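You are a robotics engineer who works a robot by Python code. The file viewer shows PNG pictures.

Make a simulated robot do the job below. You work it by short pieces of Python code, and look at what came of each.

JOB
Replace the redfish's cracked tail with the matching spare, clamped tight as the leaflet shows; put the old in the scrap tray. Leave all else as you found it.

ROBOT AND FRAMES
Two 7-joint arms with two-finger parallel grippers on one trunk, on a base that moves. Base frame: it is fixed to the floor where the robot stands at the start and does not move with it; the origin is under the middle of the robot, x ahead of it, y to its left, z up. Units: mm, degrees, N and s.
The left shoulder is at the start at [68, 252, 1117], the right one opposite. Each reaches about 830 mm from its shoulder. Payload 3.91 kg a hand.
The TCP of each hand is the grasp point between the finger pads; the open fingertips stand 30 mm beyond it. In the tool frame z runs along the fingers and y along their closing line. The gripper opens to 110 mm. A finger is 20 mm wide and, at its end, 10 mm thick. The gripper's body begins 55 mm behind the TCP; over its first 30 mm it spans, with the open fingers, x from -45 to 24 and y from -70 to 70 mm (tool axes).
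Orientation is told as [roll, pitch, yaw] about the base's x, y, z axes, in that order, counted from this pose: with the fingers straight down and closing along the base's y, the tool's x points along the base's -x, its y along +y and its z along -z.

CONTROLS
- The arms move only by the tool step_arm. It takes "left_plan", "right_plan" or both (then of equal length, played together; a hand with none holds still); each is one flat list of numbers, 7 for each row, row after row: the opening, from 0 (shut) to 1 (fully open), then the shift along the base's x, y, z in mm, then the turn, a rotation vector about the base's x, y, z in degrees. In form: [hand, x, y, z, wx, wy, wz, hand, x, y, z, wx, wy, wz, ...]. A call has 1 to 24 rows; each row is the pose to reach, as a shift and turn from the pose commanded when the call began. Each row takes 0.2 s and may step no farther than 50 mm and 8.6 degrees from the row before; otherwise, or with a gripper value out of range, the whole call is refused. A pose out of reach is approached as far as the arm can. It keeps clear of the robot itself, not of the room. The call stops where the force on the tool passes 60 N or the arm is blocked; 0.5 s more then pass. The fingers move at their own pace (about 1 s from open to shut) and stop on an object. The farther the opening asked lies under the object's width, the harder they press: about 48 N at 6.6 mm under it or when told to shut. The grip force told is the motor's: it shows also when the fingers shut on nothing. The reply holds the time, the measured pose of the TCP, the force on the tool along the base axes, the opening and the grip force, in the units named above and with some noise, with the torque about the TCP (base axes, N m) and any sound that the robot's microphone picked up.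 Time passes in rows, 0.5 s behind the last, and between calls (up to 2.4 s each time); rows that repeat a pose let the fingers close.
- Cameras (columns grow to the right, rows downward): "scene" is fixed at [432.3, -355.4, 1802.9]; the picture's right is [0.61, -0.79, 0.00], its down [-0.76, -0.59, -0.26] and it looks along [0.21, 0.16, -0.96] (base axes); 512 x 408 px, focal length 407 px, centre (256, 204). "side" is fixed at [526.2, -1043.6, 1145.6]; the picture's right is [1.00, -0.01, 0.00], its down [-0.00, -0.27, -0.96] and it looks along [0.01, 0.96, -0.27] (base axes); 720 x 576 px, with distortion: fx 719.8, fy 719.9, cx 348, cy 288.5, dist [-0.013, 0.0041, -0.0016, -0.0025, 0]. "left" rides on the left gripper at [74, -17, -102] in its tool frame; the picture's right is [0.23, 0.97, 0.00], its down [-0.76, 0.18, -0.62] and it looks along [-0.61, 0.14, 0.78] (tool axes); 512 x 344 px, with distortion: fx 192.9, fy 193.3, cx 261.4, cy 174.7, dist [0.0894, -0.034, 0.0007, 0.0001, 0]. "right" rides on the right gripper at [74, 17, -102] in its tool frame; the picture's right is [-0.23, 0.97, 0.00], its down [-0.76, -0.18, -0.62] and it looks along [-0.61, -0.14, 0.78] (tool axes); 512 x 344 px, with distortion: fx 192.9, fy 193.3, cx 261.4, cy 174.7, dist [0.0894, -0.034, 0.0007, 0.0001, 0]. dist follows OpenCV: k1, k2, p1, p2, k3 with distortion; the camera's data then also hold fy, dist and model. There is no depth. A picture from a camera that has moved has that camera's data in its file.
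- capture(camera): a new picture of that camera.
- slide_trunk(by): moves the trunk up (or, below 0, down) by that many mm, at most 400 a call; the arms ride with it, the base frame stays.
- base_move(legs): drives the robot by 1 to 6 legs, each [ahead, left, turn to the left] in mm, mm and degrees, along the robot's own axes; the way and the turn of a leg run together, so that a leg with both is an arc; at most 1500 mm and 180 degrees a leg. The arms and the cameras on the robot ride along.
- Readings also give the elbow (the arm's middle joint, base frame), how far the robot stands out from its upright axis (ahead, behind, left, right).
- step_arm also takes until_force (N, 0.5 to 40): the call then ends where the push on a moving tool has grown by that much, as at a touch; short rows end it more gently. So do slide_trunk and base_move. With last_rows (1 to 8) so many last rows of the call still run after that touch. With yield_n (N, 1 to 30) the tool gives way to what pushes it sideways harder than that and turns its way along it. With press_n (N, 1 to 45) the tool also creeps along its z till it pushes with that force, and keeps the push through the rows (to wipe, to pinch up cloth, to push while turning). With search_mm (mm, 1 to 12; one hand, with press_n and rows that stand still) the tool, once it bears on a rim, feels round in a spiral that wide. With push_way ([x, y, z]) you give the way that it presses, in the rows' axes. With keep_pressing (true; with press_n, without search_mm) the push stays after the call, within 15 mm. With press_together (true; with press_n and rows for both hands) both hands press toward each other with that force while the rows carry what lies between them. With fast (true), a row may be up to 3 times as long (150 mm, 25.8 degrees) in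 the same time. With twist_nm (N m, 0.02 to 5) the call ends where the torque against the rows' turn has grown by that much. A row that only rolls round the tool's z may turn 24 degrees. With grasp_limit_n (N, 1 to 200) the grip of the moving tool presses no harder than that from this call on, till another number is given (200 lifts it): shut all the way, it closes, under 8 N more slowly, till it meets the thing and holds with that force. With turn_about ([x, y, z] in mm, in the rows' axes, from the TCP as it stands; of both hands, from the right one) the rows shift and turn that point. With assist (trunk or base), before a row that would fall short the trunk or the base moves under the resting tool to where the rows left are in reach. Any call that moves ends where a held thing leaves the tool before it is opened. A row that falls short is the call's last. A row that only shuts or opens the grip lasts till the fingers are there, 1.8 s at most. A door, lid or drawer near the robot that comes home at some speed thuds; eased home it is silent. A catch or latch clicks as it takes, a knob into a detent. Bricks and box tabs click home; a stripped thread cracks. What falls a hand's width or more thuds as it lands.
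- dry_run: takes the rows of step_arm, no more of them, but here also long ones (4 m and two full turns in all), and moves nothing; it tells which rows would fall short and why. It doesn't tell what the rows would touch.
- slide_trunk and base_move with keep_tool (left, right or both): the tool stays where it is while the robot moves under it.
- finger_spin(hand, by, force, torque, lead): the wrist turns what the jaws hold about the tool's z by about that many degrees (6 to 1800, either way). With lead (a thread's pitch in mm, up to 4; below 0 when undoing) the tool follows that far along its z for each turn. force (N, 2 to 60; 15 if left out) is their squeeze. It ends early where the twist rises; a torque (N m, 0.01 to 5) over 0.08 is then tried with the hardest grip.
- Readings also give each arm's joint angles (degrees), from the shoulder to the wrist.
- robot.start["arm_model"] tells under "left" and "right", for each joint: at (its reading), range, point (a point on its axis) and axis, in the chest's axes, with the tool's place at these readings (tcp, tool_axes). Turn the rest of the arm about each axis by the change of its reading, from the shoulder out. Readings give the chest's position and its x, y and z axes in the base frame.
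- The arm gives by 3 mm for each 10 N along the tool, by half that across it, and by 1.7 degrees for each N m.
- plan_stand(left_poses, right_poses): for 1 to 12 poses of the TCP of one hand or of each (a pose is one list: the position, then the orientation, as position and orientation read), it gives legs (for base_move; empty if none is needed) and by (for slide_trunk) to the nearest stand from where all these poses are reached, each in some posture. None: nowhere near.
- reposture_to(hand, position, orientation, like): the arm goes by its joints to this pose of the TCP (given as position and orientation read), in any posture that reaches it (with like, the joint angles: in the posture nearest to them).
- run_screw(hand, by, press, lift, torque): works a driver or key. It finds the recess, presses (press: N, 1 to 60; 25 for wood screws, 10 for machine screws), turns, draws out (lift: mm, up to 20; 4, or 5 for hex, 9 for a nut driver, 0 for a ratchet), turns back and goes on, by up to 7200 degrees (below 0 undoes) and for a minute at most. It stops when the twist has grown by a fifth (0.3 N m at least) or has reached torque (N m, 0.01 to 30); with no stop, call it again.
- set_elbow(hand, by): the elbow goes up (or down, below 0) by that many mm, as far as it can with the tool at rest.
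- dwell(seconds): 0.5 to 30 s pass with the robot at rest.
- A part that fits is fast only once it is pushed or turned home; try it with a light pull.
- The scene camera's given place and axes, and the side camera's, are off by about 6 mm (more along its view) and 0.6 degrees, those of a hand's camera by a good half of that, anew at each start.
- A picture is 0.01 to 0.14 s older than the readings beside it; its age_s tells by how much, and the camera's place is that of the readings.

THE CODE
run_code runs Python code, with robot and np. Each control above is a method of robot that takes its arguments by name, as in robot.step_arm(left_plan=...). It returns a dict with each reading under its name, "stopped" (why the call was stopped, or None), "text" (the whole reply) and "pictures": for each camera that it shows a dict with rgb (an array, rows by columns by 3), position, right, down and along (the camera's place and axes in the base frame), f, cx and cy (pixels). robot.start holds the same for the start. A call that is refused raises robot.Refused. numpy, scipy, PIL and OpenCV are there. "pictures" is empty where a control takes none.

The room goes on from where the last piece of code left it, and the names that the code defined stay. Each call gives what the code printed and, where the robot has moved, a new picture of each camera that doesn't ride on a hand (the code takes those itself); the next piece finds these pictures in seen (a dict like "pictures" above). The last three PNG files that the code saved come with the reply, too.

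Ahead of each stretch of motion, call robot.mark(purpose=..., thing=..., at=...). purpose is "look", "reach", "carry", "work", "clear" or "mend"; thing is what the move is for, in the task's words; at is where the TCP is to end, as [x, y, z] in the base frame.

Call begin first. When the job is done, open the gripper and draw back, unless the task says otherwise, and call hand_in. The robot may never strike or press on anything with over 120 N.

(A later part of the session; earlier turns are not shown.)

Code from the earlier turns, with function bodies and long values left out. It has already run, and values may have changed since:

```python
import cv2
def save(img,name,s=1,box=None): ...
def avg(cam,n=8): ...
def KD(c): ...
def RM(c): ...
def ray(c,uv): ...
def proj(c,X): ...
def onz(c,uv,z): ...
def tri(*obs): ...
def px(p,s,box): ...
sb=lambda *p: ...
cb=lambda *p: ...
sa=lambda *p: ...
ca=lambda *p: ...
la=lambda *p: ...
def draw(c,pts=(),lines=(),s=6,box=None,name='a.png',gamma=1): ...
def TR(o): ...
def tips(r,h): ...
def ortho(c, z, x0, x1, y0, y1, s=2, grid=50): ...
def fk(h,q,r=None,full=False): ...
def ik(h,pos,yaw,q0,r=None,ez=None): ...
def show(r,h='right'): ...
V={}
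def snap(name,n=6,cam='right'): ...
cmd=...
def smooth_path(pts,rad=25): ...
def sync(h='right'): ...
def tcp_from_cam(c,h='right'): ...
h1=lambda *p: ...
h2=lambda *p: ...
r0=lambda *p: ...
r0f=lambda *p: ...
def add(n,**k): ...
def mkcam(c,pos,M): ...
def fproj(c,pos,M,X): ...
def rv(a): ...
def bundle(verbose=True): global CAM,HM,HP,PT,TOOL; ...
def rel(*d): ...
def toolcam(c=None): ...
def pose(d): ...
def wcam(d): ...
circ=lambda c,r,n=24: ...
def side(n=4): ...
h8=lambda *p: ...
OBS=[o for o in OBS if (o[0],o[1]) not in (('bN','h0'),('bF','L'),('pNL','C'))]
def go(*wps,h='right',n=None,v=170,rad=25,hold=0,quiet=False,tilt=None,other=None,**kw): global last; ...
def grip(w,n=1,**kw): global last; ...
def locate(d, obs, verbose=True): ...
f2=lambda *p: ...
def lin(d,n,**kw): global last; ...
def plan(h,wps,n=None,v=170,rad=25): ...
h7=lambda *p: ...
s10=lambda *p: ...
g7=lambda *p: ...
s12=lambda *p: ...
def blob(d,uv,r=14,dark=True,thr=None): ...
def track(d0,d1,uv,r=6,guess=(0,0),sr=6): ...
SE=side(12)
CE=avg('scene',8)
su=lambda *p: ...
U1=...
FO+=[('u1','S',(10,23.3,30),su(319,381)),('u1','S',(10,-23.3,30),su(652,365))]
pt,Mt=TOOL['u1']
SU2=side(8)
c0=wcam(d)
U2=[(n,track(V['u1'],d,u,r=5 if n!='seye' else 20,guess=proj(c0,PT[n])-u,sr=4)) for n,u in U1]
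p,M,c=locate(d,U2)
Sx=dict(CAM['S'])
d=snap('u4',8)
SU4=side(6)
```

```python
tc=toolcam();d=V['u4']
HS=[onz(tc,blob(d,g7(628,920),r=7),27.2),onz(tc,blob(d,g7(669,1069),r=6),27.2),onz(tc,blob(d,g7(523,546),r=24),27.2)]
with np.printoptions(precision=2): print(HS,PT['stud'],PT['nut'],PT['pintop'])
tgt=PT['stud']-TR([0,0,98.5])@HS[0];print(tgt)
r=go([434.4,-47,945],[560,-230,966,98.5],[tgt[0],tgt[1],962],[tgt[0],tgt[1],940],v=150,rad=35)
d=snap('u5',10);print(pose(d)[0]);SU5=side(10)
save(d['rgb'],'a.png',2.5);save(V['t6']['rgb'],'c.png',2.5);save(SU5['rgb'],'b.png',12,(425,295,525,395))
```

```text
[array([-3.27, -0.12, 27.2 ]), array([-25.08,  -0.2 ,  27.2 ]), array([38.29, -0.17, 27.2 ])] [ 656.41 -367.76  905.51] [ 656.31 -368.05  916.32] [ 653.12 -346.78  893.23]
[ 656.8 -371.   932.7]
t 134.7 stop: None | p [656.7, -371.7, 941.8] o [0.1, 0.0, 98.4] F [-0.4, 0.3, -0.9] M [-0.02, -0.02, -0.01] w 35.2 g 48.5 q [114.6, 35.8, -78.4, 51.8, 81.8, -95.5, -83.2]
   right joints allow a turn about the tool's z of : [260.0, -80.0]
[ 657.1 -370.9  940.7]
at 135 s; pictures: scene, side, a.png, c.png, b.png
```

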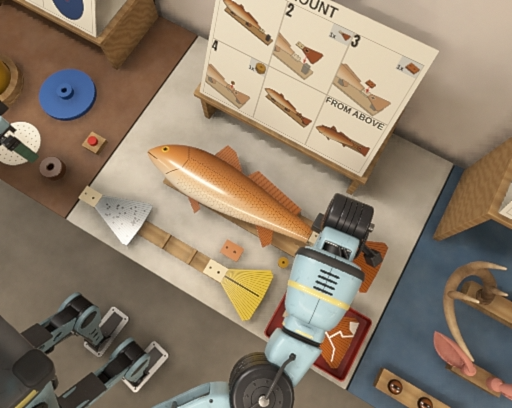

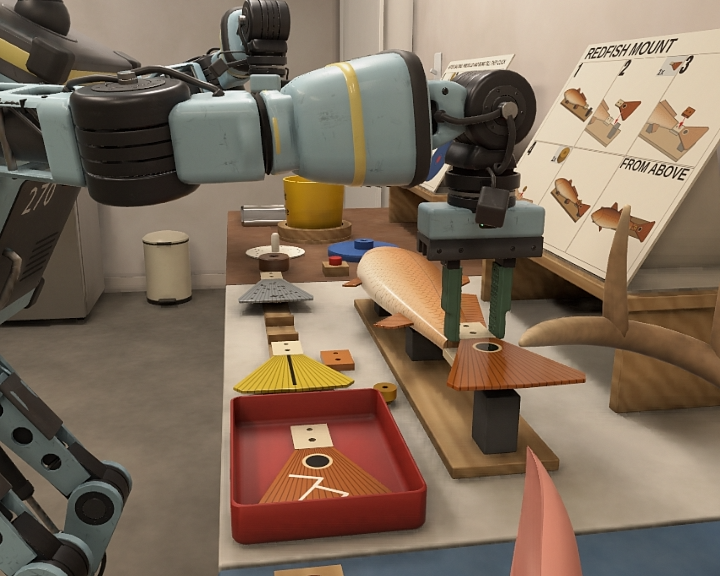

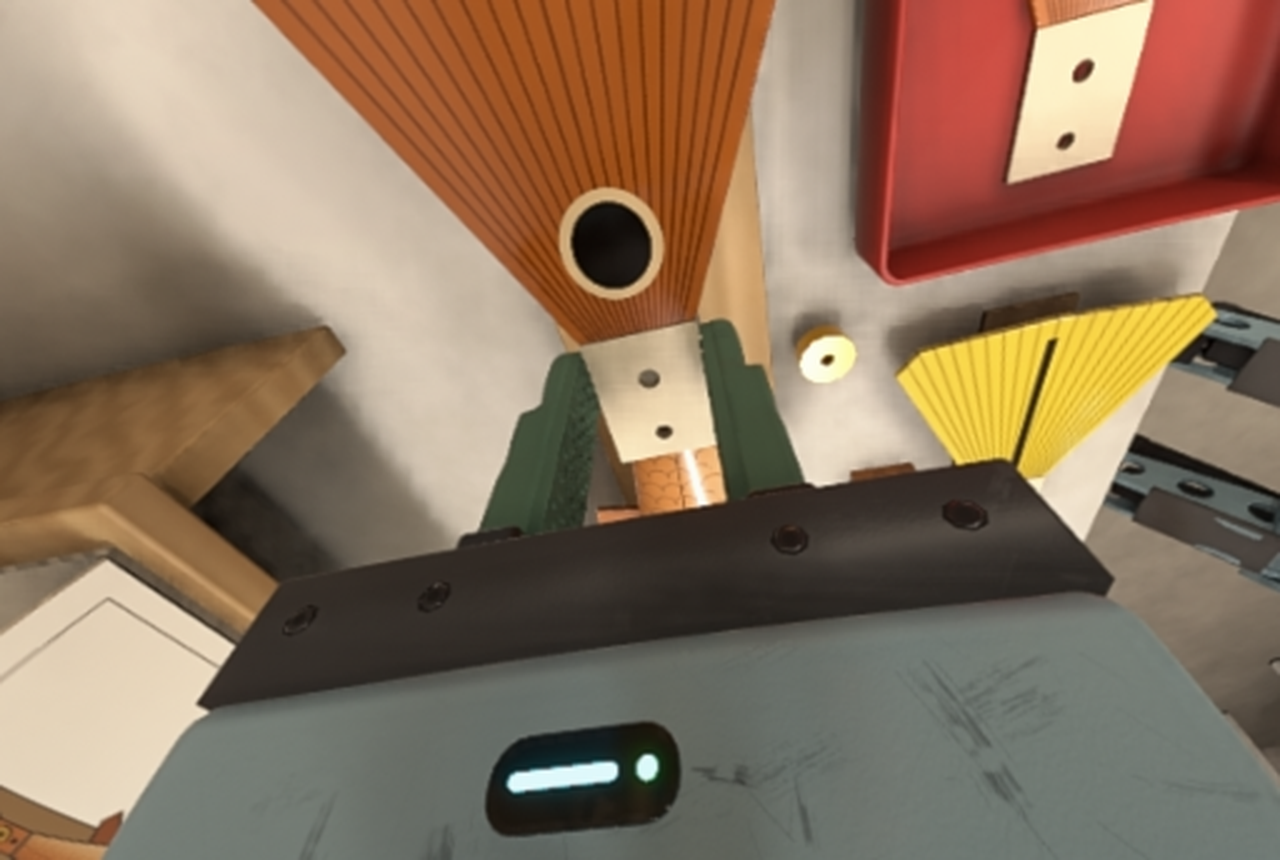

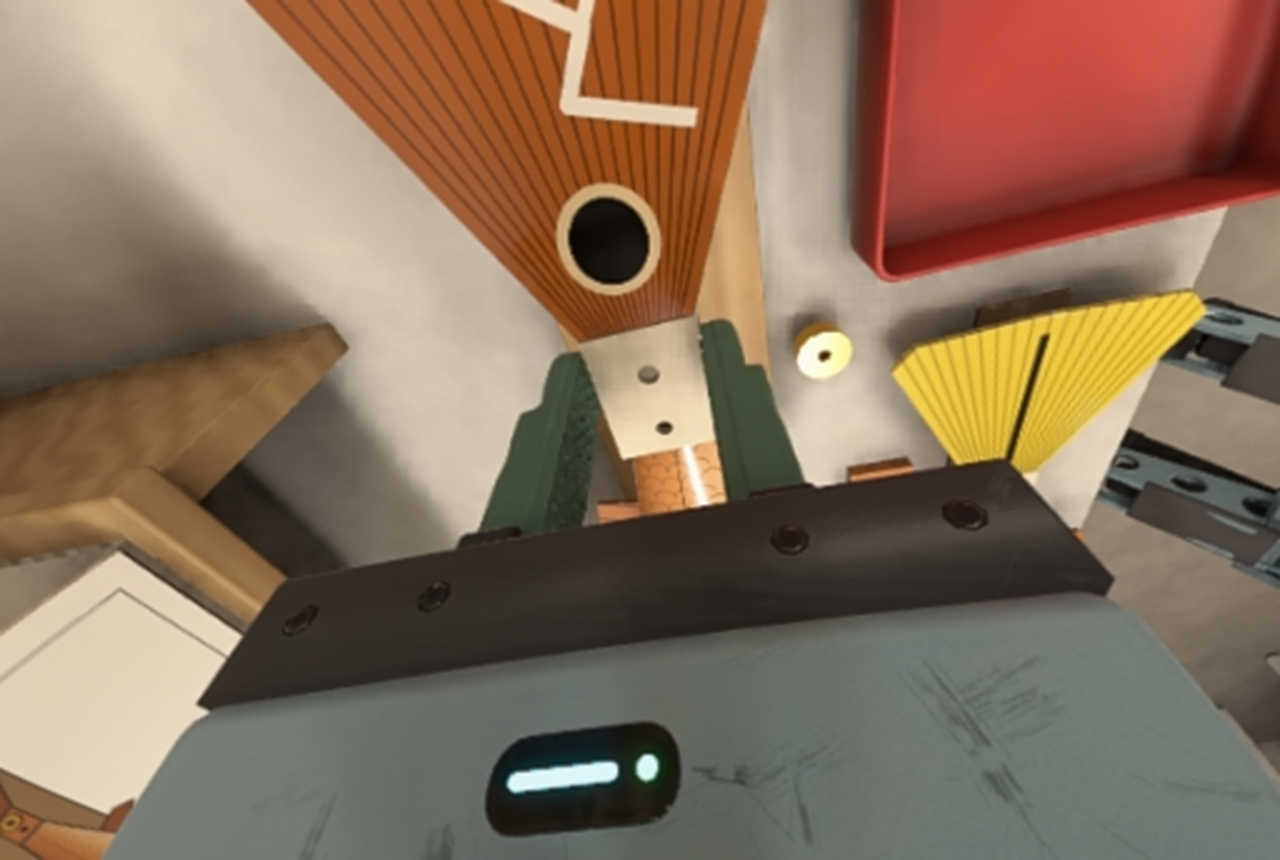

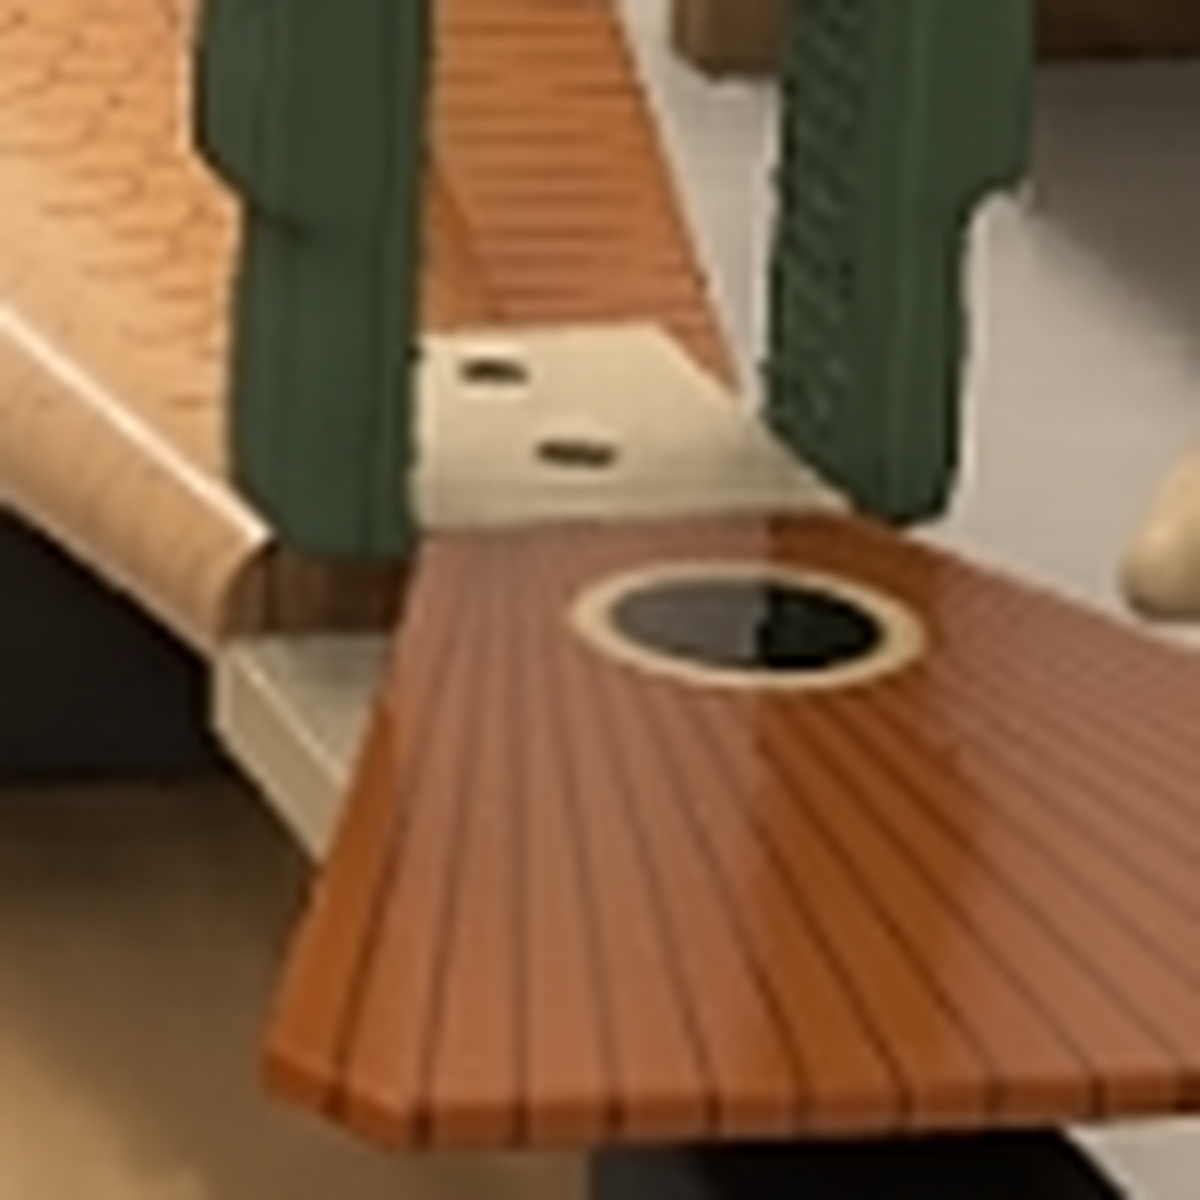

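```python
f25=lambda *p:px(p,2.5,(0,0))
LM={'nutT':(f25(827,360),838),'Ly1':(f25(899,375),839.5),'Ly2':(f25(1053,341),839.5),'Ls1':(f25(345,350),818),'Ls2':(f25(107,599),975),'Ltr':(f25(893,279),852),'Ldf':(f25(598,511),889),'Ly3':(f25(1203,296),839),'Ls3':(f25(191,506),930)}
OBS=[o for o in OBS if o[0] not in LM]
c5=wcam(V['u5'])
for n,(u,z) in LM.items():
    X=onz(c5,u,z);add(n,u5=u)
    for v in ('t6','t1','p1','p3','t3','p4'):
        g=proj(wcam(V[v]),X)
        if g[0]<12 or g[0]>500: continue
        add(n,**{v:track(V['u5'],V[v],u,r=5 if n!='nutT' else 4,guess=g-u,sr=5)})
add('stud',t3=g7(626,1011));add('pintop',t3=g7(668,1093))
s12b=lambda *p:px(p,12,(425,295))
d=V['u5'];HS=[onz(tc,blob(d,g7(628,920),r=7),27.2),onz(tc,blob(d,g7(669,1069),r=6),27.2),onz(tc,blob(d,g7(523,546),r=24),27.2)]
FO+=[('t3','S',(10,18,30),s12(386,675)),('u5','S',tuple(HS[0]),s12b(576,453)),('u5','S',tuple(HS[1]),s12b(494,372)),('u5','S',tuple(HS[2]-[.6,0,0]),s12b(746,625))]
bundle(False)
pt,Mt=TOOL['u5'];tc=toolcam()
HS=[onz(tc,blob(d,g7(628,920),r=7),27.2),onz(tc,blob(d,g7(669,1069),r=6),27.2),onz(tc,blob(d,g7(523,546),r=24),27.2)]
with np.printoptions(precision=2):
    print(HS);print('holes',pt+Mt@HS[0],pt+Mt@HS[1]);print('stud',PT['stud'],PT['nut'],'pin',PT['pintop'])
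    print(tri((CAM['u5'],blob(d,g7(628,920),r=7)),(CAM['S'],s12b(576,453))),tri((CAM['u5'],blob(d,g7(669,1069),r=6)),(CAM['S'],s12b(494,372))))
    for n in LM: print(n,PT[n])
save(d['rgb'],'a.png',20,(240,135,285,185))
```

```text
weak match (42.5, 239.3) 0.4068150818347931
weak match (238.9, 204.1) 0.14404624700546265
weak match (238.9, 204.1) 0.7797049283981323
weak match (238.9, 204.1) 0.23954938352108002
weak match (238.9, 204.1) 0.49630483984947205
weak match (238.9, 204.1) 0.7618169784545898
weak match (480.9, 118.1) 0.754557192325592
hand cam [ 1.39  2.   -1.84 -0.11  0.29  0.36] rms 1.3392330732226507
S [ 1.12  1.21  1.2   0.04 -0.04  0.3 ] 
C [ 4.5  -0.26 -4.48  0.46 -0.08  0.73] 
L [-1.97  1.59 -4.45 -0.08  0.16 -0.05] 
h0 [ 0.33  0.14 -0.5  -0.01 -0.   -0.02] [ 306.16 -419.43 1111.1 ]
h1 [-0.05  0.82 -0.39  0.05  0.03 -0.04] [ 639.87 -377.56 1028.89]
h2 [ 0.1   0.45  0.56 -0.   -0.02 -0.  ] [ 654.29 -376.16  962.26]
h3 [-0.75 -1.25 -0.57 -0.01  0.    0.  ] [ 657.37 -368.66  931.59]
h4 [-0.19 -0.4   0.31 -0.01 -0.    0.01] [ 656.67 -368.12  934.99]
h5 [-0.17  1.01  0.33  0.    0.   -0.02] [ 655.68 -368.46  940.7 ]
p1 [ 0.37  0.01  1.13  0.08  0.   -0.04] [ 655.93 -360.31  941.05]
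p3 [ 0.22 -0.67  0.09  0.    0.02 -0.04] [ 655.04 -359.83  920.43]
p4 [ 0.46 -0.86 -0.34  0.06  0.03 -0.03] [ 654.46 -360.03  941.59]
t1 [-0.11 -0.46  0.43 -0.05  0.03  0.17] [ 655.07 -370.9   926.75]
t3 [-0.58 -0.21 -0.37 -0.02 -0.05  0.03] [ 656.45 -370.1   913.87]
t6 [ 0.17  0.9  -0.63 -0.04 -0.03  0.02] [ 657.16 -370.52  944.14]
u1 [-0.07 -0.3   0.48  0.01  0.   -0.02] [434.21 -46.19 875.17]
u5 [ 0.1   0.87 -0.06 -0.02 -0.02  0.01] [ 657.18 -370.02  940.61]
res ('Ls2', 't1', array([ 14.51, 264.51])) [11.43 -0.86]
res ('Ls2', 'p4', array([ 27.09, 229.02])) [-2.79 -0.45]
res ('Ldf', 't1', array([232.09, 217.08])) [ 9.47 -3.11]
res ('Ldf', 'p1', array([237.04, 198.2 ])) [-2.14 -0.82]
res ('Ldf', 'p3', array([233.43, 206.16])) [-1.29 22.38]
res ('Ldf', 't3', array([233.01, 226.98])) [ 7.62 -0.49]
res ('h0', 'H', (10, -54.9, 30)) [ 2.21 -0.33]
res ('h2', 'S', (10, 24.1, 30)) [ 2.33 -0.49]
res ('h3', 'H', (10, -17.5, 30)) [ 2.08 -1.02]
[array([-3.31, -0.2 , 27.2 ]), array([-25.21,  -0.16,  27.2 ]), array([38.29, -0.2 , 27.2 ])]
holes [ 656.94 -366.78  913.4 ] [ 653.65 -345.13  913.35]
stud [ 656.32 -367.88  905.76] [ 656.26 -368.1   916.59] pin [ 653.   -347.04  893.58]
(array([ 656.94, -366.68,  913.25]), array([0.01, 0.01])) (array([ 653.7 , -344.91,  913.05]), array([0.04, 0.04]))
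nutT [ 572.51 -319.34  831.58]
Ly1 [ 537.29 -308.86  834.12]
Ly2 [ 470.5  -319.78  832.56]
Ls1 [ 812.49 -339.36  820.55]
Ls2 [ 786.81 -352.84  973.08]
Ltr [ 557.33 -363.93  847.3 ]
Ldf [ 683.38 -302.69  909.28]
Ly3 [ 404.78 -331.38  822.68]
Ls3 [ 806.8  -341.3   929.58]
at 135 s; pictures: a.png
```

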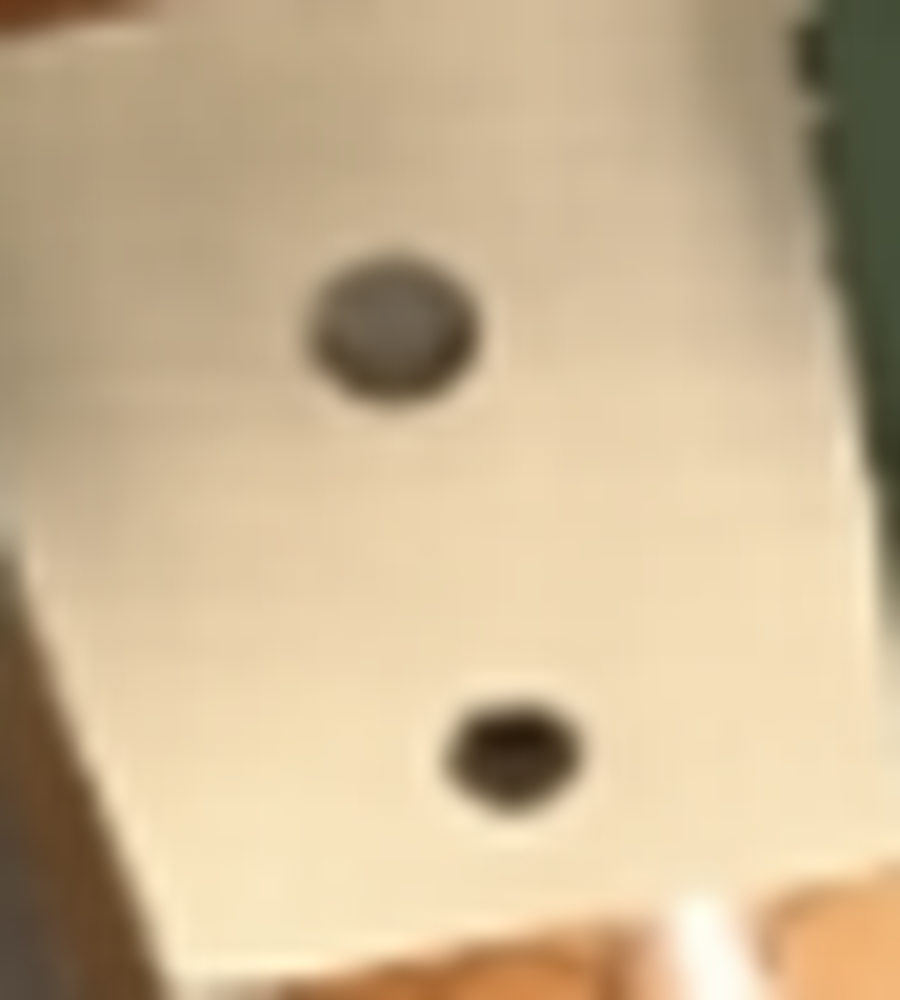

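```python
def trackw(c0,c1,X,r=5,sr=4):
    # template of view c0 round world point X, warped (level plane) into view c1
    k=8;u1=proj(c1,X)
    J=lambda c:np.stack([proj(c,X+e)-proj(c,X) for e in ([1,0,0],[0,1,0])],1)
    A=J(c0)@np.linalg.inv(J(c1));u0=proj(c0,X)
    def patch(g,c,rr,A):
        a=np.arange(-rr*k,rr*k+1)/k;Xx,Yy=np.meshgrid(a,a)
        return cv2.remap(g.astype(np.float32),(c[0]+A[0,0]*Xx+A[0,1]*Yy).astype(np.float32),(c[1]+A[1,0]*Xx+A[1,1]*Yy).astype(np.float32),cv2.INTER_CUBIC)
    res=cv2.matchTemplate(patch(c1['rgb'],u1,r+sr,np.eye(2)),patch(c0['rgb'],u0,r,A),cv2.TM_CCOEFF_NORMED);_,mx,_,loc=cv2.minMaxLoc(res)
    return u1+(np.array(loc)/k-sr),mx
OBS=[o for o in OBS if o[0] not in LM]
LM.pop('Ls2');LM.pop('Ly3')
LM['nutT']=(blob(V['u5'],f25(827,360),r=5),836.5)
def addview(v):
    for n,(u,z) in LM.items():
        X=onz(c5,u,z);g=proj(wcam(V[v]),X)
        if g[0]<12 or g[0]>500: continue
        uu,mx=trackw(c5,wcam(V[v]),X)
        if mx>.93: add(n,**{v:uu})
for v in ('u5','t6','t1','p1','p3','t3','p4'): addview(v)
add('nutT',S=blob(SE,proj(CAM['S'],[574.5,-322.7,836.5]),r=4),C=blob(CE,proj(CAM['C'],[574.5,-322.7,836.5]),r=3))
add('Ly2',S=sa(424,625),C=ca(845,581))
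bundle(False)
pt,Mt=TOOL['u5'];tc=toolcam();d=V['u5']
HS=[onz(tc,blob(d,g7(628,920),r=7),27.2),onz(tc,blob(d,g7(669,1069),r=6),27.2),onz(tc,blob(d,g7(523,546),r=24),27.2)]
with np.printoptions(precision=2):
    print(HS);print('holes',pt+Mt@HS[0],pt+Mt@HS[1]);print('stud',PT['stud'],PT['nut'],'pin',PT['pintop'],PT['pin'])
    print('old holes t3',onz(CAM['t3'],g7(626,920),PT['tNL'][2]),onz(CAM['t3'],g7(668,1072),PT['tNL'][2]))
    for n in LM: print(n,PT[n],[v for a,v,u in OBS if a==n])
```

```text
hand cam [ 1.58  1.83 -1.94 -0.14  0.36  0.37] rms 0.6331251558441223
S [ 1.01  1.32  0.76  0.06 -0.09  0.3 ] 
C [ 4.31 -0.08 -4.18  0.46 -0.09  0.71] 
L [-2.01  1.79 -4.32 -0.06  0.14 -0.07] 
h0 [ 0.37  0.   -0.82 -0.03 -0.   -0.03] [ 306.2  -419.57 1110.78]
h1 [-0.11  0.72 -0.4   0.05  0.03 -0.04] [ 639.82 -377.66 1028.89]
h2 [ 0.08  0.42  0.58 -0.   -0.02 -0.  ] [ 654.27 -376.18  962.27]
h3 [-0.75 -1.24 -0.57 -0.01  0.    0.  ] [ 657.37 -368.65  931.59]
h4 [-0.19 -0.4   0.3  -0.01 -0.    0.01] [ 656.67 -368.11  934.98]
h5 [-0.17  1.02  0.32  0.    0.   -0.02] [ 655.68 -368.45  940.69]
p1 [ 0.28  0.08  1.07  0.03 -0.03  0.02] [ 655.83 -360.23  940.99]
p3 [ 0.14 -0.7   0.16  0.01  0.03 -0.04] [ 654.96 -359.86  920.5 ]
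p4 [ 0.22 -0.69 -0.42 -0.   -0.02  0.01] [ 654.23 -359.87  941.51]
t1 [-0.05 -0.56  0.85 -0.02  0.01  0.12] [ 655.13 -371.    927.17]
t3 [-0.5  -0.13 -0.23 -0.    0.03  0.01] [ 656.52 -370.02  914.01]
t6 [ 0.29  0.72 -0.58 -0.01 -0.02 -0.  ] [ 657.28 -370.7   944.18]
u1 [ 0.03 -0.15  0.46  0.01  0.   -0.02] [434.31 -46.03 875.15]
u5 [ 0.18  0.77 -0.24 -0.   -0.   -0.02] [ 657.26 -370.11  940.43]
res ('cJ', 'C', array([355.19, 264.81])) [-1.18 -1.86]
res ('h0', 'H', (10, -54.9, 30)) [ 2.29 -0.39]
res ('h2', 'S', (10, 24.1, 30)) [ 2.28 -0.46]
res ('h3', 'H', (10, -17.5, 30)) [ 2.15 -1.07]
[array([-3.35, -0.22, 27.2 ]), array([-25.28,  -0.18,  27.2 ]), array([38.31, -0.25, 27.2 ])]
holes [ 657.03 -366.82  913.22] [ 653.73 -345.13  913.18]
stud [ 656.35 -367.8   905.83] [ 656.27 -368.12  916.63] pin [ 653.09 -346.69  893.52] [ 653.13 -346.42  898.34]
old holes t3 [ 656.16 -368.38  889.49] [ 653.04 -346.59  889.49]
nutT [ 573.62 -321.71  835.53] ['u5', 't6', 't1', 'p1', 'p3', 't3', 'p4', 'S', 'C']
Ly1 [ 538.76 -310.9   837.37] ['u5', 't6', 't1', 'p1', 'p3', 't3', 'p4']
Ly2 [ 476.05 -323.85  839.48] ['u5', 't6', 't1', 'p1', 'p3', 't3', 'p4', 'S', 'C']
Ls1 [ 813.59 -338.6   818.93] ['u5', 't6', 't1', 'p1', 'p3', 't3', 'p4']
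Ltr [ 558.68 -365.3   850.46] ['u5', 't6', 't1', 'p1', 'p3', 't3', 'p4']
Ldf [861.86 457.55 192.91] ['u5']
Ls3 [ 807.27 -340.89  929.33] ['u5', 't6', 't1', 'p1', 'p3', 't3', 'p4']
at 135 s; pictures: none, as the robot has not moved
```

```python
OBS=[o for o in OBS if o[0]!='Ldf'];LM.pop('Ldf')
STUD=np.array([656.28,-368.1,905.8]);PIN=np.array([653.07,-346.4,893.5])
def here(name,ref='u5',skip=()):
    d=snap(name,10);obs=[]
    for n in LM:
        if n in skip: continue
        u,mx=trackw(CAM[ref],wcam(d),PT[n],sr=5)
        if mx>.9: obs.append((n,u))
    p,M,c=locate(d,obs);return p,M,c
cmd['right']['p']=TOOL['u5'][0].copy()
r=go(rel(-.75,-1.3,-2),n=2)
p,M,c=here('u6');SU6=side(8)
with np.printoptions(precision=2):
    print('err',p+M@HS[0]-STUD,p+M@HS[1]-PIN)
    for k,rr in((0,7),(1,6)):
        X=p+M@HS[k];print(tri((c,blob(c,proj(c,X),r=rr)),(SU6,blob(SU6,proj(SU6,X),r=5)))[0]-(STUD,PIN)[k])
```

```text
t 135.4 stop: None | p [657.5, -372.0, 939.4] o [0.1, 0.0, 98.4] F [0.1, -0.1, -0.4] M [0.03, 0.0, 0.02] w 35.2 g 48.2 q [114.3, 36.1, -78.3, 51.9, 81.7, -95.3, -83.3]
   right joints allow a turn about the tool's z of : [260.0, -80.0]
tool at [ 656.59 -371.67  938.47] shift [-0.12  1.85 -0.53 -0.   -0.01  0.03] res [-0.    0.07 -0.07  0.01  0.03 -0.13 -0.04 -0.03 -0.08  0.08  0.14  0.11]
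err [ 0.09 -0.23  5.47] [ 0.02 -0.24 17.76]
[0.1  0.29 5.56]
[-0.17 -0.49 18.16]
at 135 s; pictures: scene, side
```

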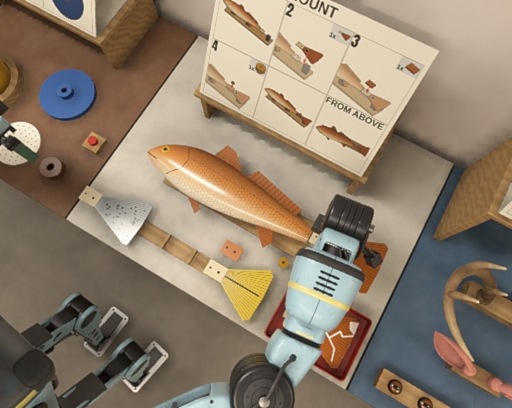

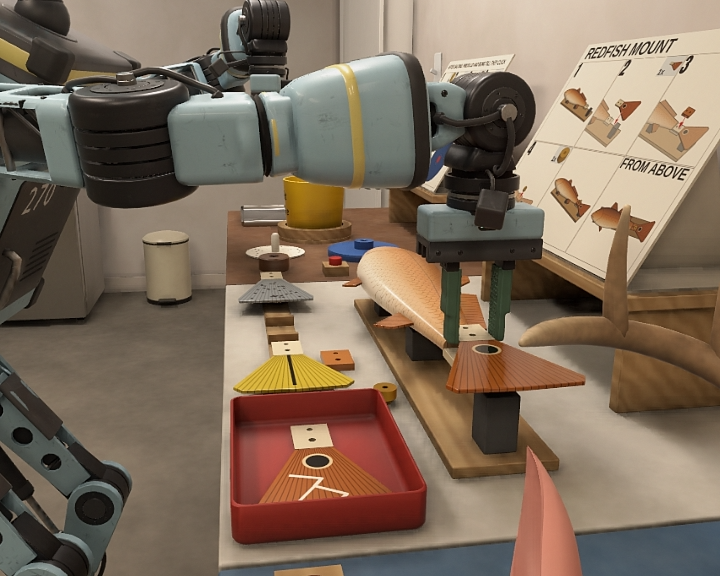

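```python
cmd['right']['p']=p.copy()
r=lin((0,0.1,-25),14,until_force=3.5)
p,M,c=here('u7');SU7=side(8)
with np.printoptions(precision=2): print('err',p+M@HS[0]-STUD,p+M@HS[1]-PIN,'top z',(p+M@HS[0])[2])
save(c['rgb'],'a.png',7,(170,20,350,200));save(SU7['rgb'],'b.png',12,(425,310,525,410))
```

```text
t 138.9 stop: stopped in row 14 (right hand): the force on the tool changed by as much as was asked; the commanded pose now lies on the row's line, as far along as the tool got | p [656.0, -373.7, 917.8] o [0.1, 0.0, 98.4] F [-0.5, -0.9, 0.6] M [-0.04, 0.02, 0.0] w 35.2 g 47.8 q [112.2, 36.1, -78.1, 51.9, 80.9, -93.4, -83.3]
   right joints allow a turn about the tool's z of : [260.0, -80.0]
   stopped in row 14 (right hand) : the force on the tool changed by as much as was asked; the commanded pose now lies on the row's line, as far along as the tool got
tool at [ 656.61 -371.87  916.36] shift [ 0.15  1.38 -0.18  0.01  0.    0.03] res [-0.03  0.19 -0.03 -0.01  0.2   0.   -0.4   0.35 -0.11 -0.08  0.23 -0.18]
err [  0.11  -0.48 -16.64] [ 0.07 -0.49 -4.4 ] top z 889.1553844599468
at 139 s; pictures: scene, side, a.png, b.png
```

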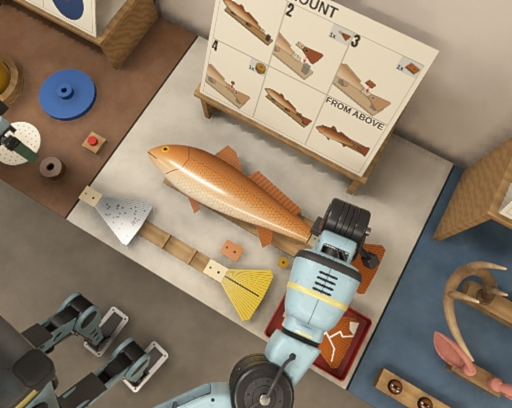

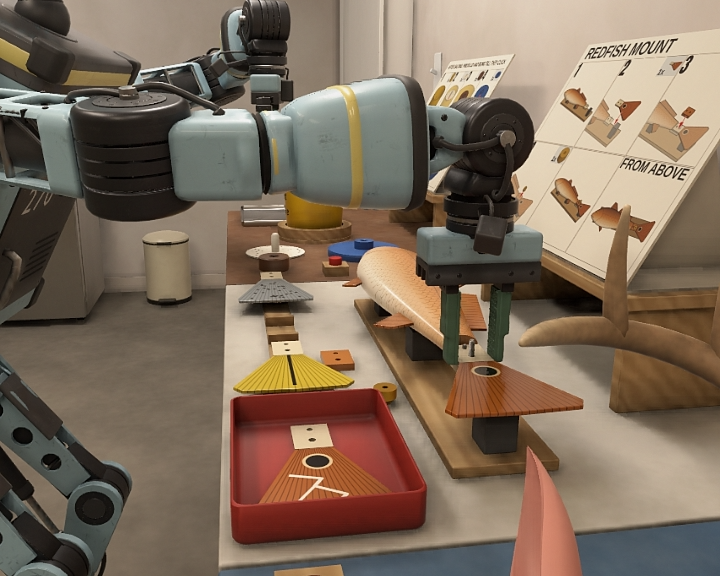

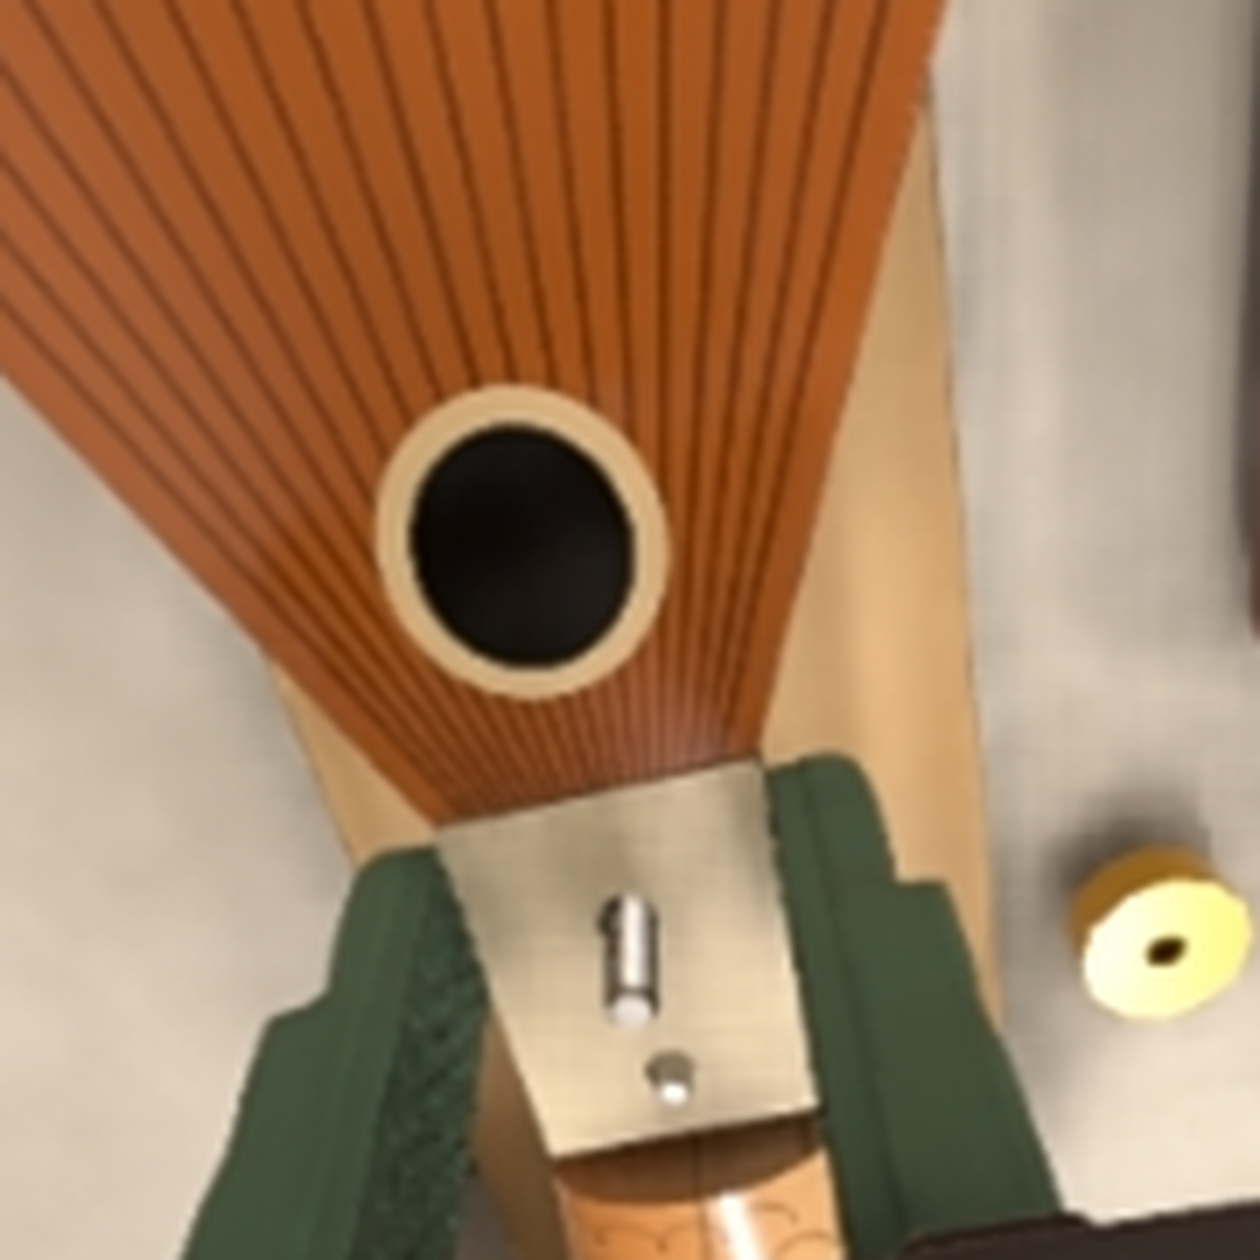

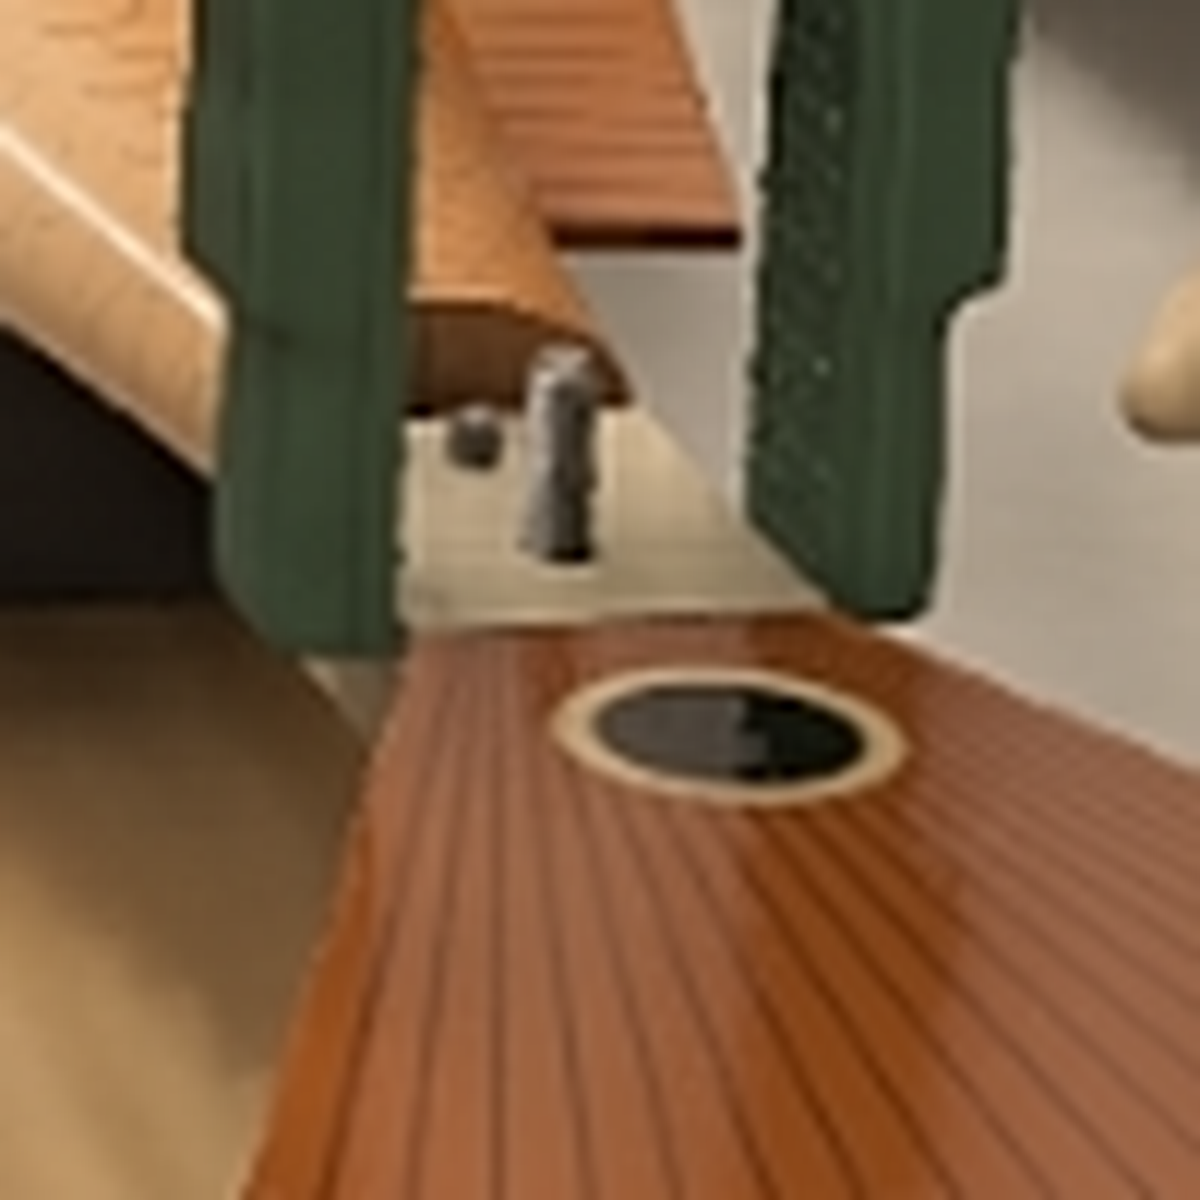

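```python
cmd['right']['p']=p.copy()
robot.mark(purpose='clear',thing='spare tail',at=[656.6,-372,955])
r=grip(45)
robot.mark(purpose='reach',thing='clamp plate',at=[521,-207,851])
r=go([656.6,-371.9,962],[521,-207,958],[521,-207,851],v=160,rad=25)
d=snap('q1',8);print(pose(d)[0])
draw(d,s=7,box=(210,80,390,200),name='a.png',gamma=.7)
SQ=side(8);save(SQ['rgb'],'b.png',6,(410,300,600,480))
for v in('p7','q1'):
    dd=V[v];a=lambda *p:px(p,7,(210,80))
    us=[a(323,433),a(368,597),a(976,424),a(962,609),a(110,333),a(463,250),a(535,635),a(243,688),a(768,315),a(1218,212),a(1143,652)]
    if v=='p7':
        c7=wcam(dd);Xs=[onz(c7,u,z) for u,z in zip(us,[826.7,826.7,839.5,839.5,826.7,826.7,826.7,826.7,839.5,839.5,839.5])];print(pose(dd)[0])
    else: p,M,c=locate(dd,[(X,track(V['p7'],dd,u,r=6)) for X,u in zip(Xs,us)])
```

```text
t 139.5 stop: None | p [656.0, -373.7, 917.8] o [0.1, 0.1, 98.4] F [0.0, -0.2, -0.2] M [-0.02, 0.04, 0.0] w 45.1 g 0.1 q [112.2, 36.1, -78.1, 52.0, 80.9, -93.4, -83.3]
   left_mean force : [-0.14, 0.21, 0.02]
   right_mean force : [0.27, -0.19, 0.1]
   right joints allow a turn about the tool's z of : [260.0, -80.0]
t 142.6 stop: None | p [522.4, -207.3, 850.9] o [0.1, 0.1, 98.4] F [-0.4, -0.2, 0.4] M [-0.01, 0.0, -0.03] w 45.1 g 0.2 q [102.0, 41.0, -80.7, 98.7, 77.6, -90.3, -41.8]
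   right joints allow a turn about the tool's z of : [220.0, -130.0]
[ 520.4 -206.5  850.5]
[ 521.2 -207.1  849.2]
weak match (275.7142857142857, 115.28571428571428) 0.8046423196792603
weak match (286.0, 170.28571428571428) 0.8361417055130005
weak match (372.8571428571429, 172.71428571428572) 0.8484641909599304
tool at [ 521.58 -208.19  850.7 ] shift [ 1.2  -1.68  0.21 -0.01  0.01  0.05] res [ 0.03  0.02 -0.04  0.02 -0.05 -0.01 -0.09 -0.02 -0.13  0.14 -0.27  0.35  0.34 -1.04 -0.21  0.05 -0.15 -0.02 -0.09 -0.02  0.61  0.29]
at 143 s; pictures: scene, side, a.png, b.png
```

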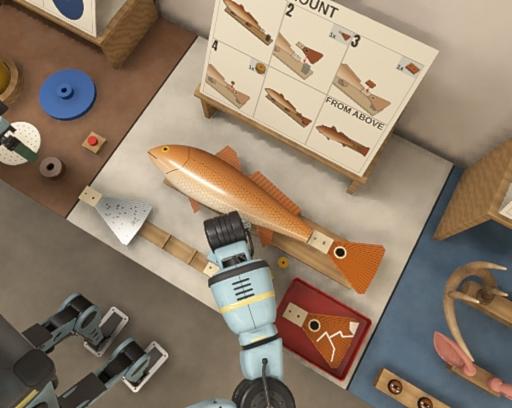

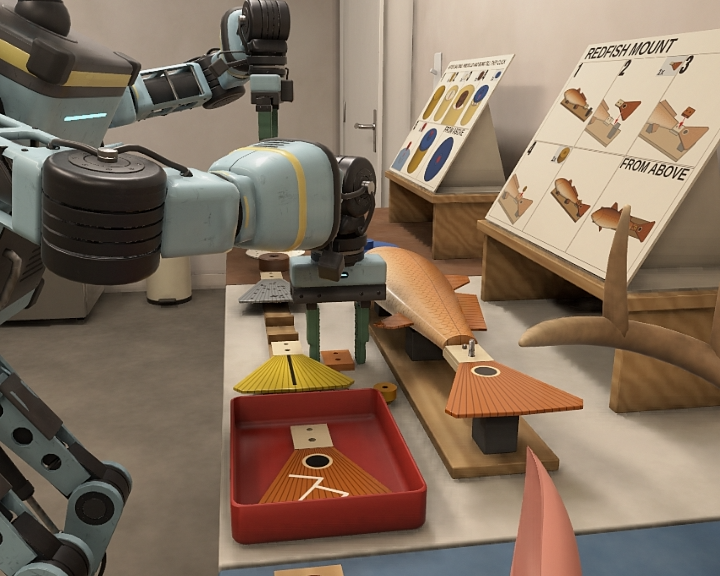

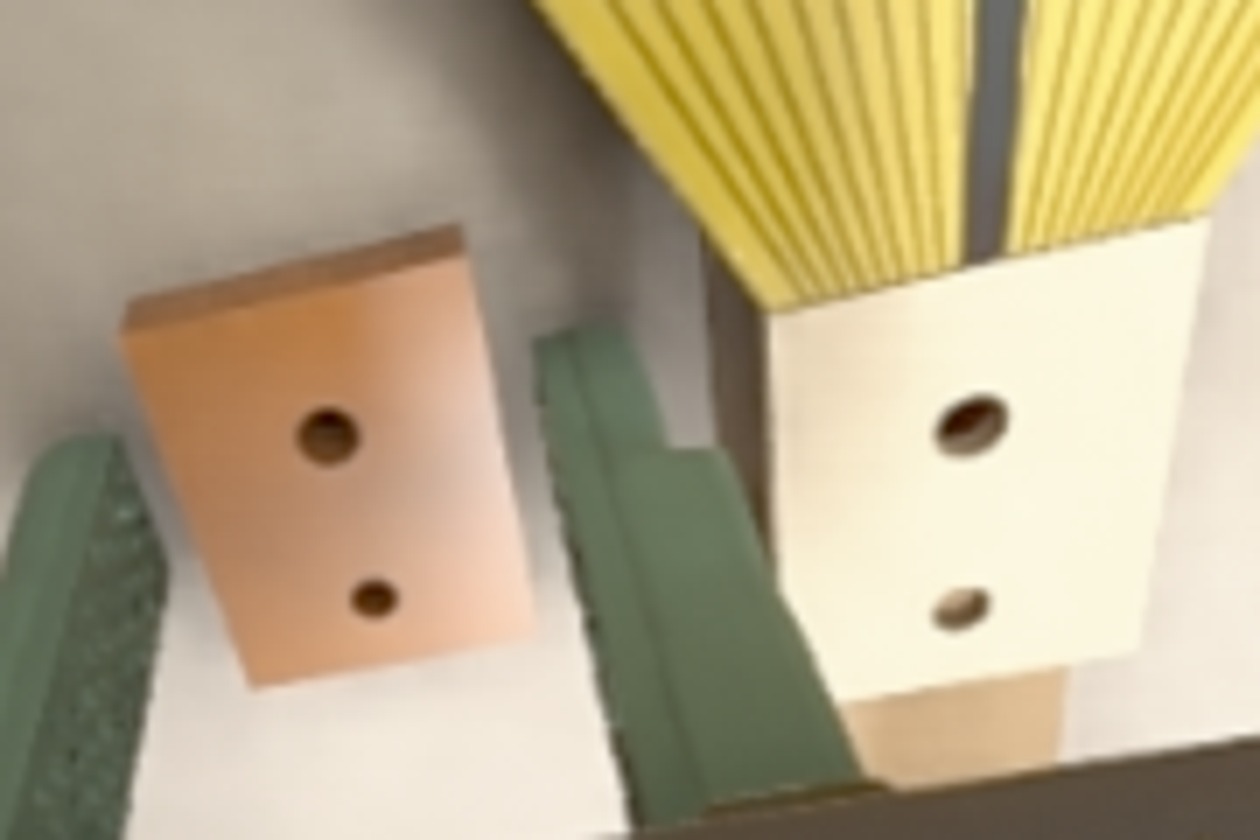

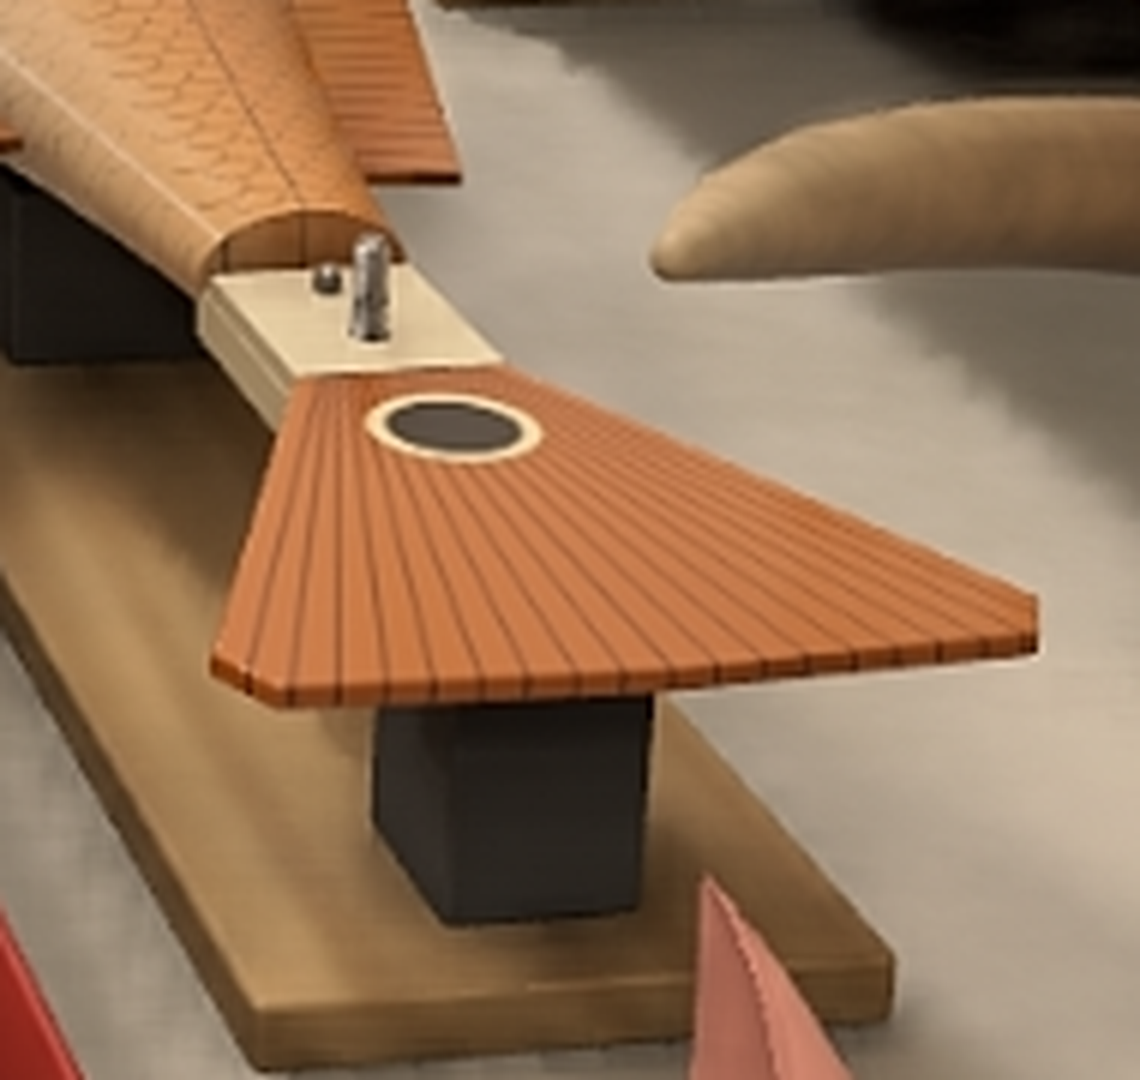

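```python
r=grip(0)
d=snap('q2',8);tc=toolcam();a=lambda *p:px(p,7,(210,80))
PH=[onz(tc,blob(d,a(326,436),r=7),23.6),onz(tc,blob(d,a(372,598),r=6),23.6)]
with np.printoptions(precision=2): print(PH)
tgt=STUD-TR([0,0,98.5])@PH[0];print(tgt)
robot.mark(purpose='carry',thing='clamp plate, onto the stud and pin',at=[tgt[0],tgt[1],922])
r=go([521,-207,962],[tgt[0],tgt[1],965],[tgt[0],tgt[1],942],v=160,rad=25)
p,M,c=here('q3');SQ3=side(8)
PH=[onz(tc,blob(c,a(326,436),r=7),23.6),onz(tc,blob(c,a(372,598),r=6),23.6)]
def holes(p,M,c,Sx,H):
  with np.printoptions(precision=2):
    print('err',p+M@H[0]-STUD,p+M@H[1]-PIN)
    for k,rr in((0,7),(1,6)):
        X=p+M@H[k]
        try: print('tri',tri((c,blob(c,proj(c,X),r=rr)),(Sx,blob(Sx,proj(Sx,X),r=5)))[0]-(STUD,PIN)[k])
        except AssertionError: print('no blob')
holes(p,M,c,SQ3,PH)
save(c['rgb'],'a.png',7,(170,20,350,200));draw(SQ3,[p+M@h for h in PH],s=12,box=(425,295,525,395),name='b.png')
```

```text
t 143.5 stop: None | p [522.0, -207.6, 850.7] o [0.1, 0.1, 98.4] F [1.1, -0.4, 0.6] M [-0.01, 0.01, 0.02] w 35.0 g 48.5 q [102.0, 41.1, -80.7, 98.8, 77.5, -90.3, -41.8]
   left_mean force : [-0.17, 0.05, 0.2]
   right_mean force : [-0.02, 0.16, 0.11]
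   right joints allow a turn about the tool's z of : [220.0, -130.0]
[array([ 6.96, -0.23, 23.6 ]), array([-14.98,  -0.25,  23.6 ])]
[ 655.  -361.2  929.4]
t 146.5 stop: None | p [657.1, -362.7, 944.5] o [0.1, 0.1, 98.4] F [0.1, 0.2, -0.4] M [0.0, 0.0, 0.0] w 35.0 g 48.1 q [114.5, 35.6, -77.9, 53.1, 81.5, -96.0, -81.7]
   right joints allow a turn about the tool's z of : [250.0, -90.0]
tool at [ 656.65 -361.71  943.42] shift [ 0.23 -1.4   0.4  -0.01 -0.02  0.01] res [-0.03 -0.09  0.08 -0.12 -0.13 -0.09  0.11  0.11  0.16  0.08 -0.16 -0.02]
err [ 1.83  0.04 14.03] [ 1.59 -0.44 26.3 ]
tri [ 1.64  0.34 13.59]
tri [ 1.43 -0.12 25.93]
at 146 s; pictures: scene, side, a.png, b.png
```

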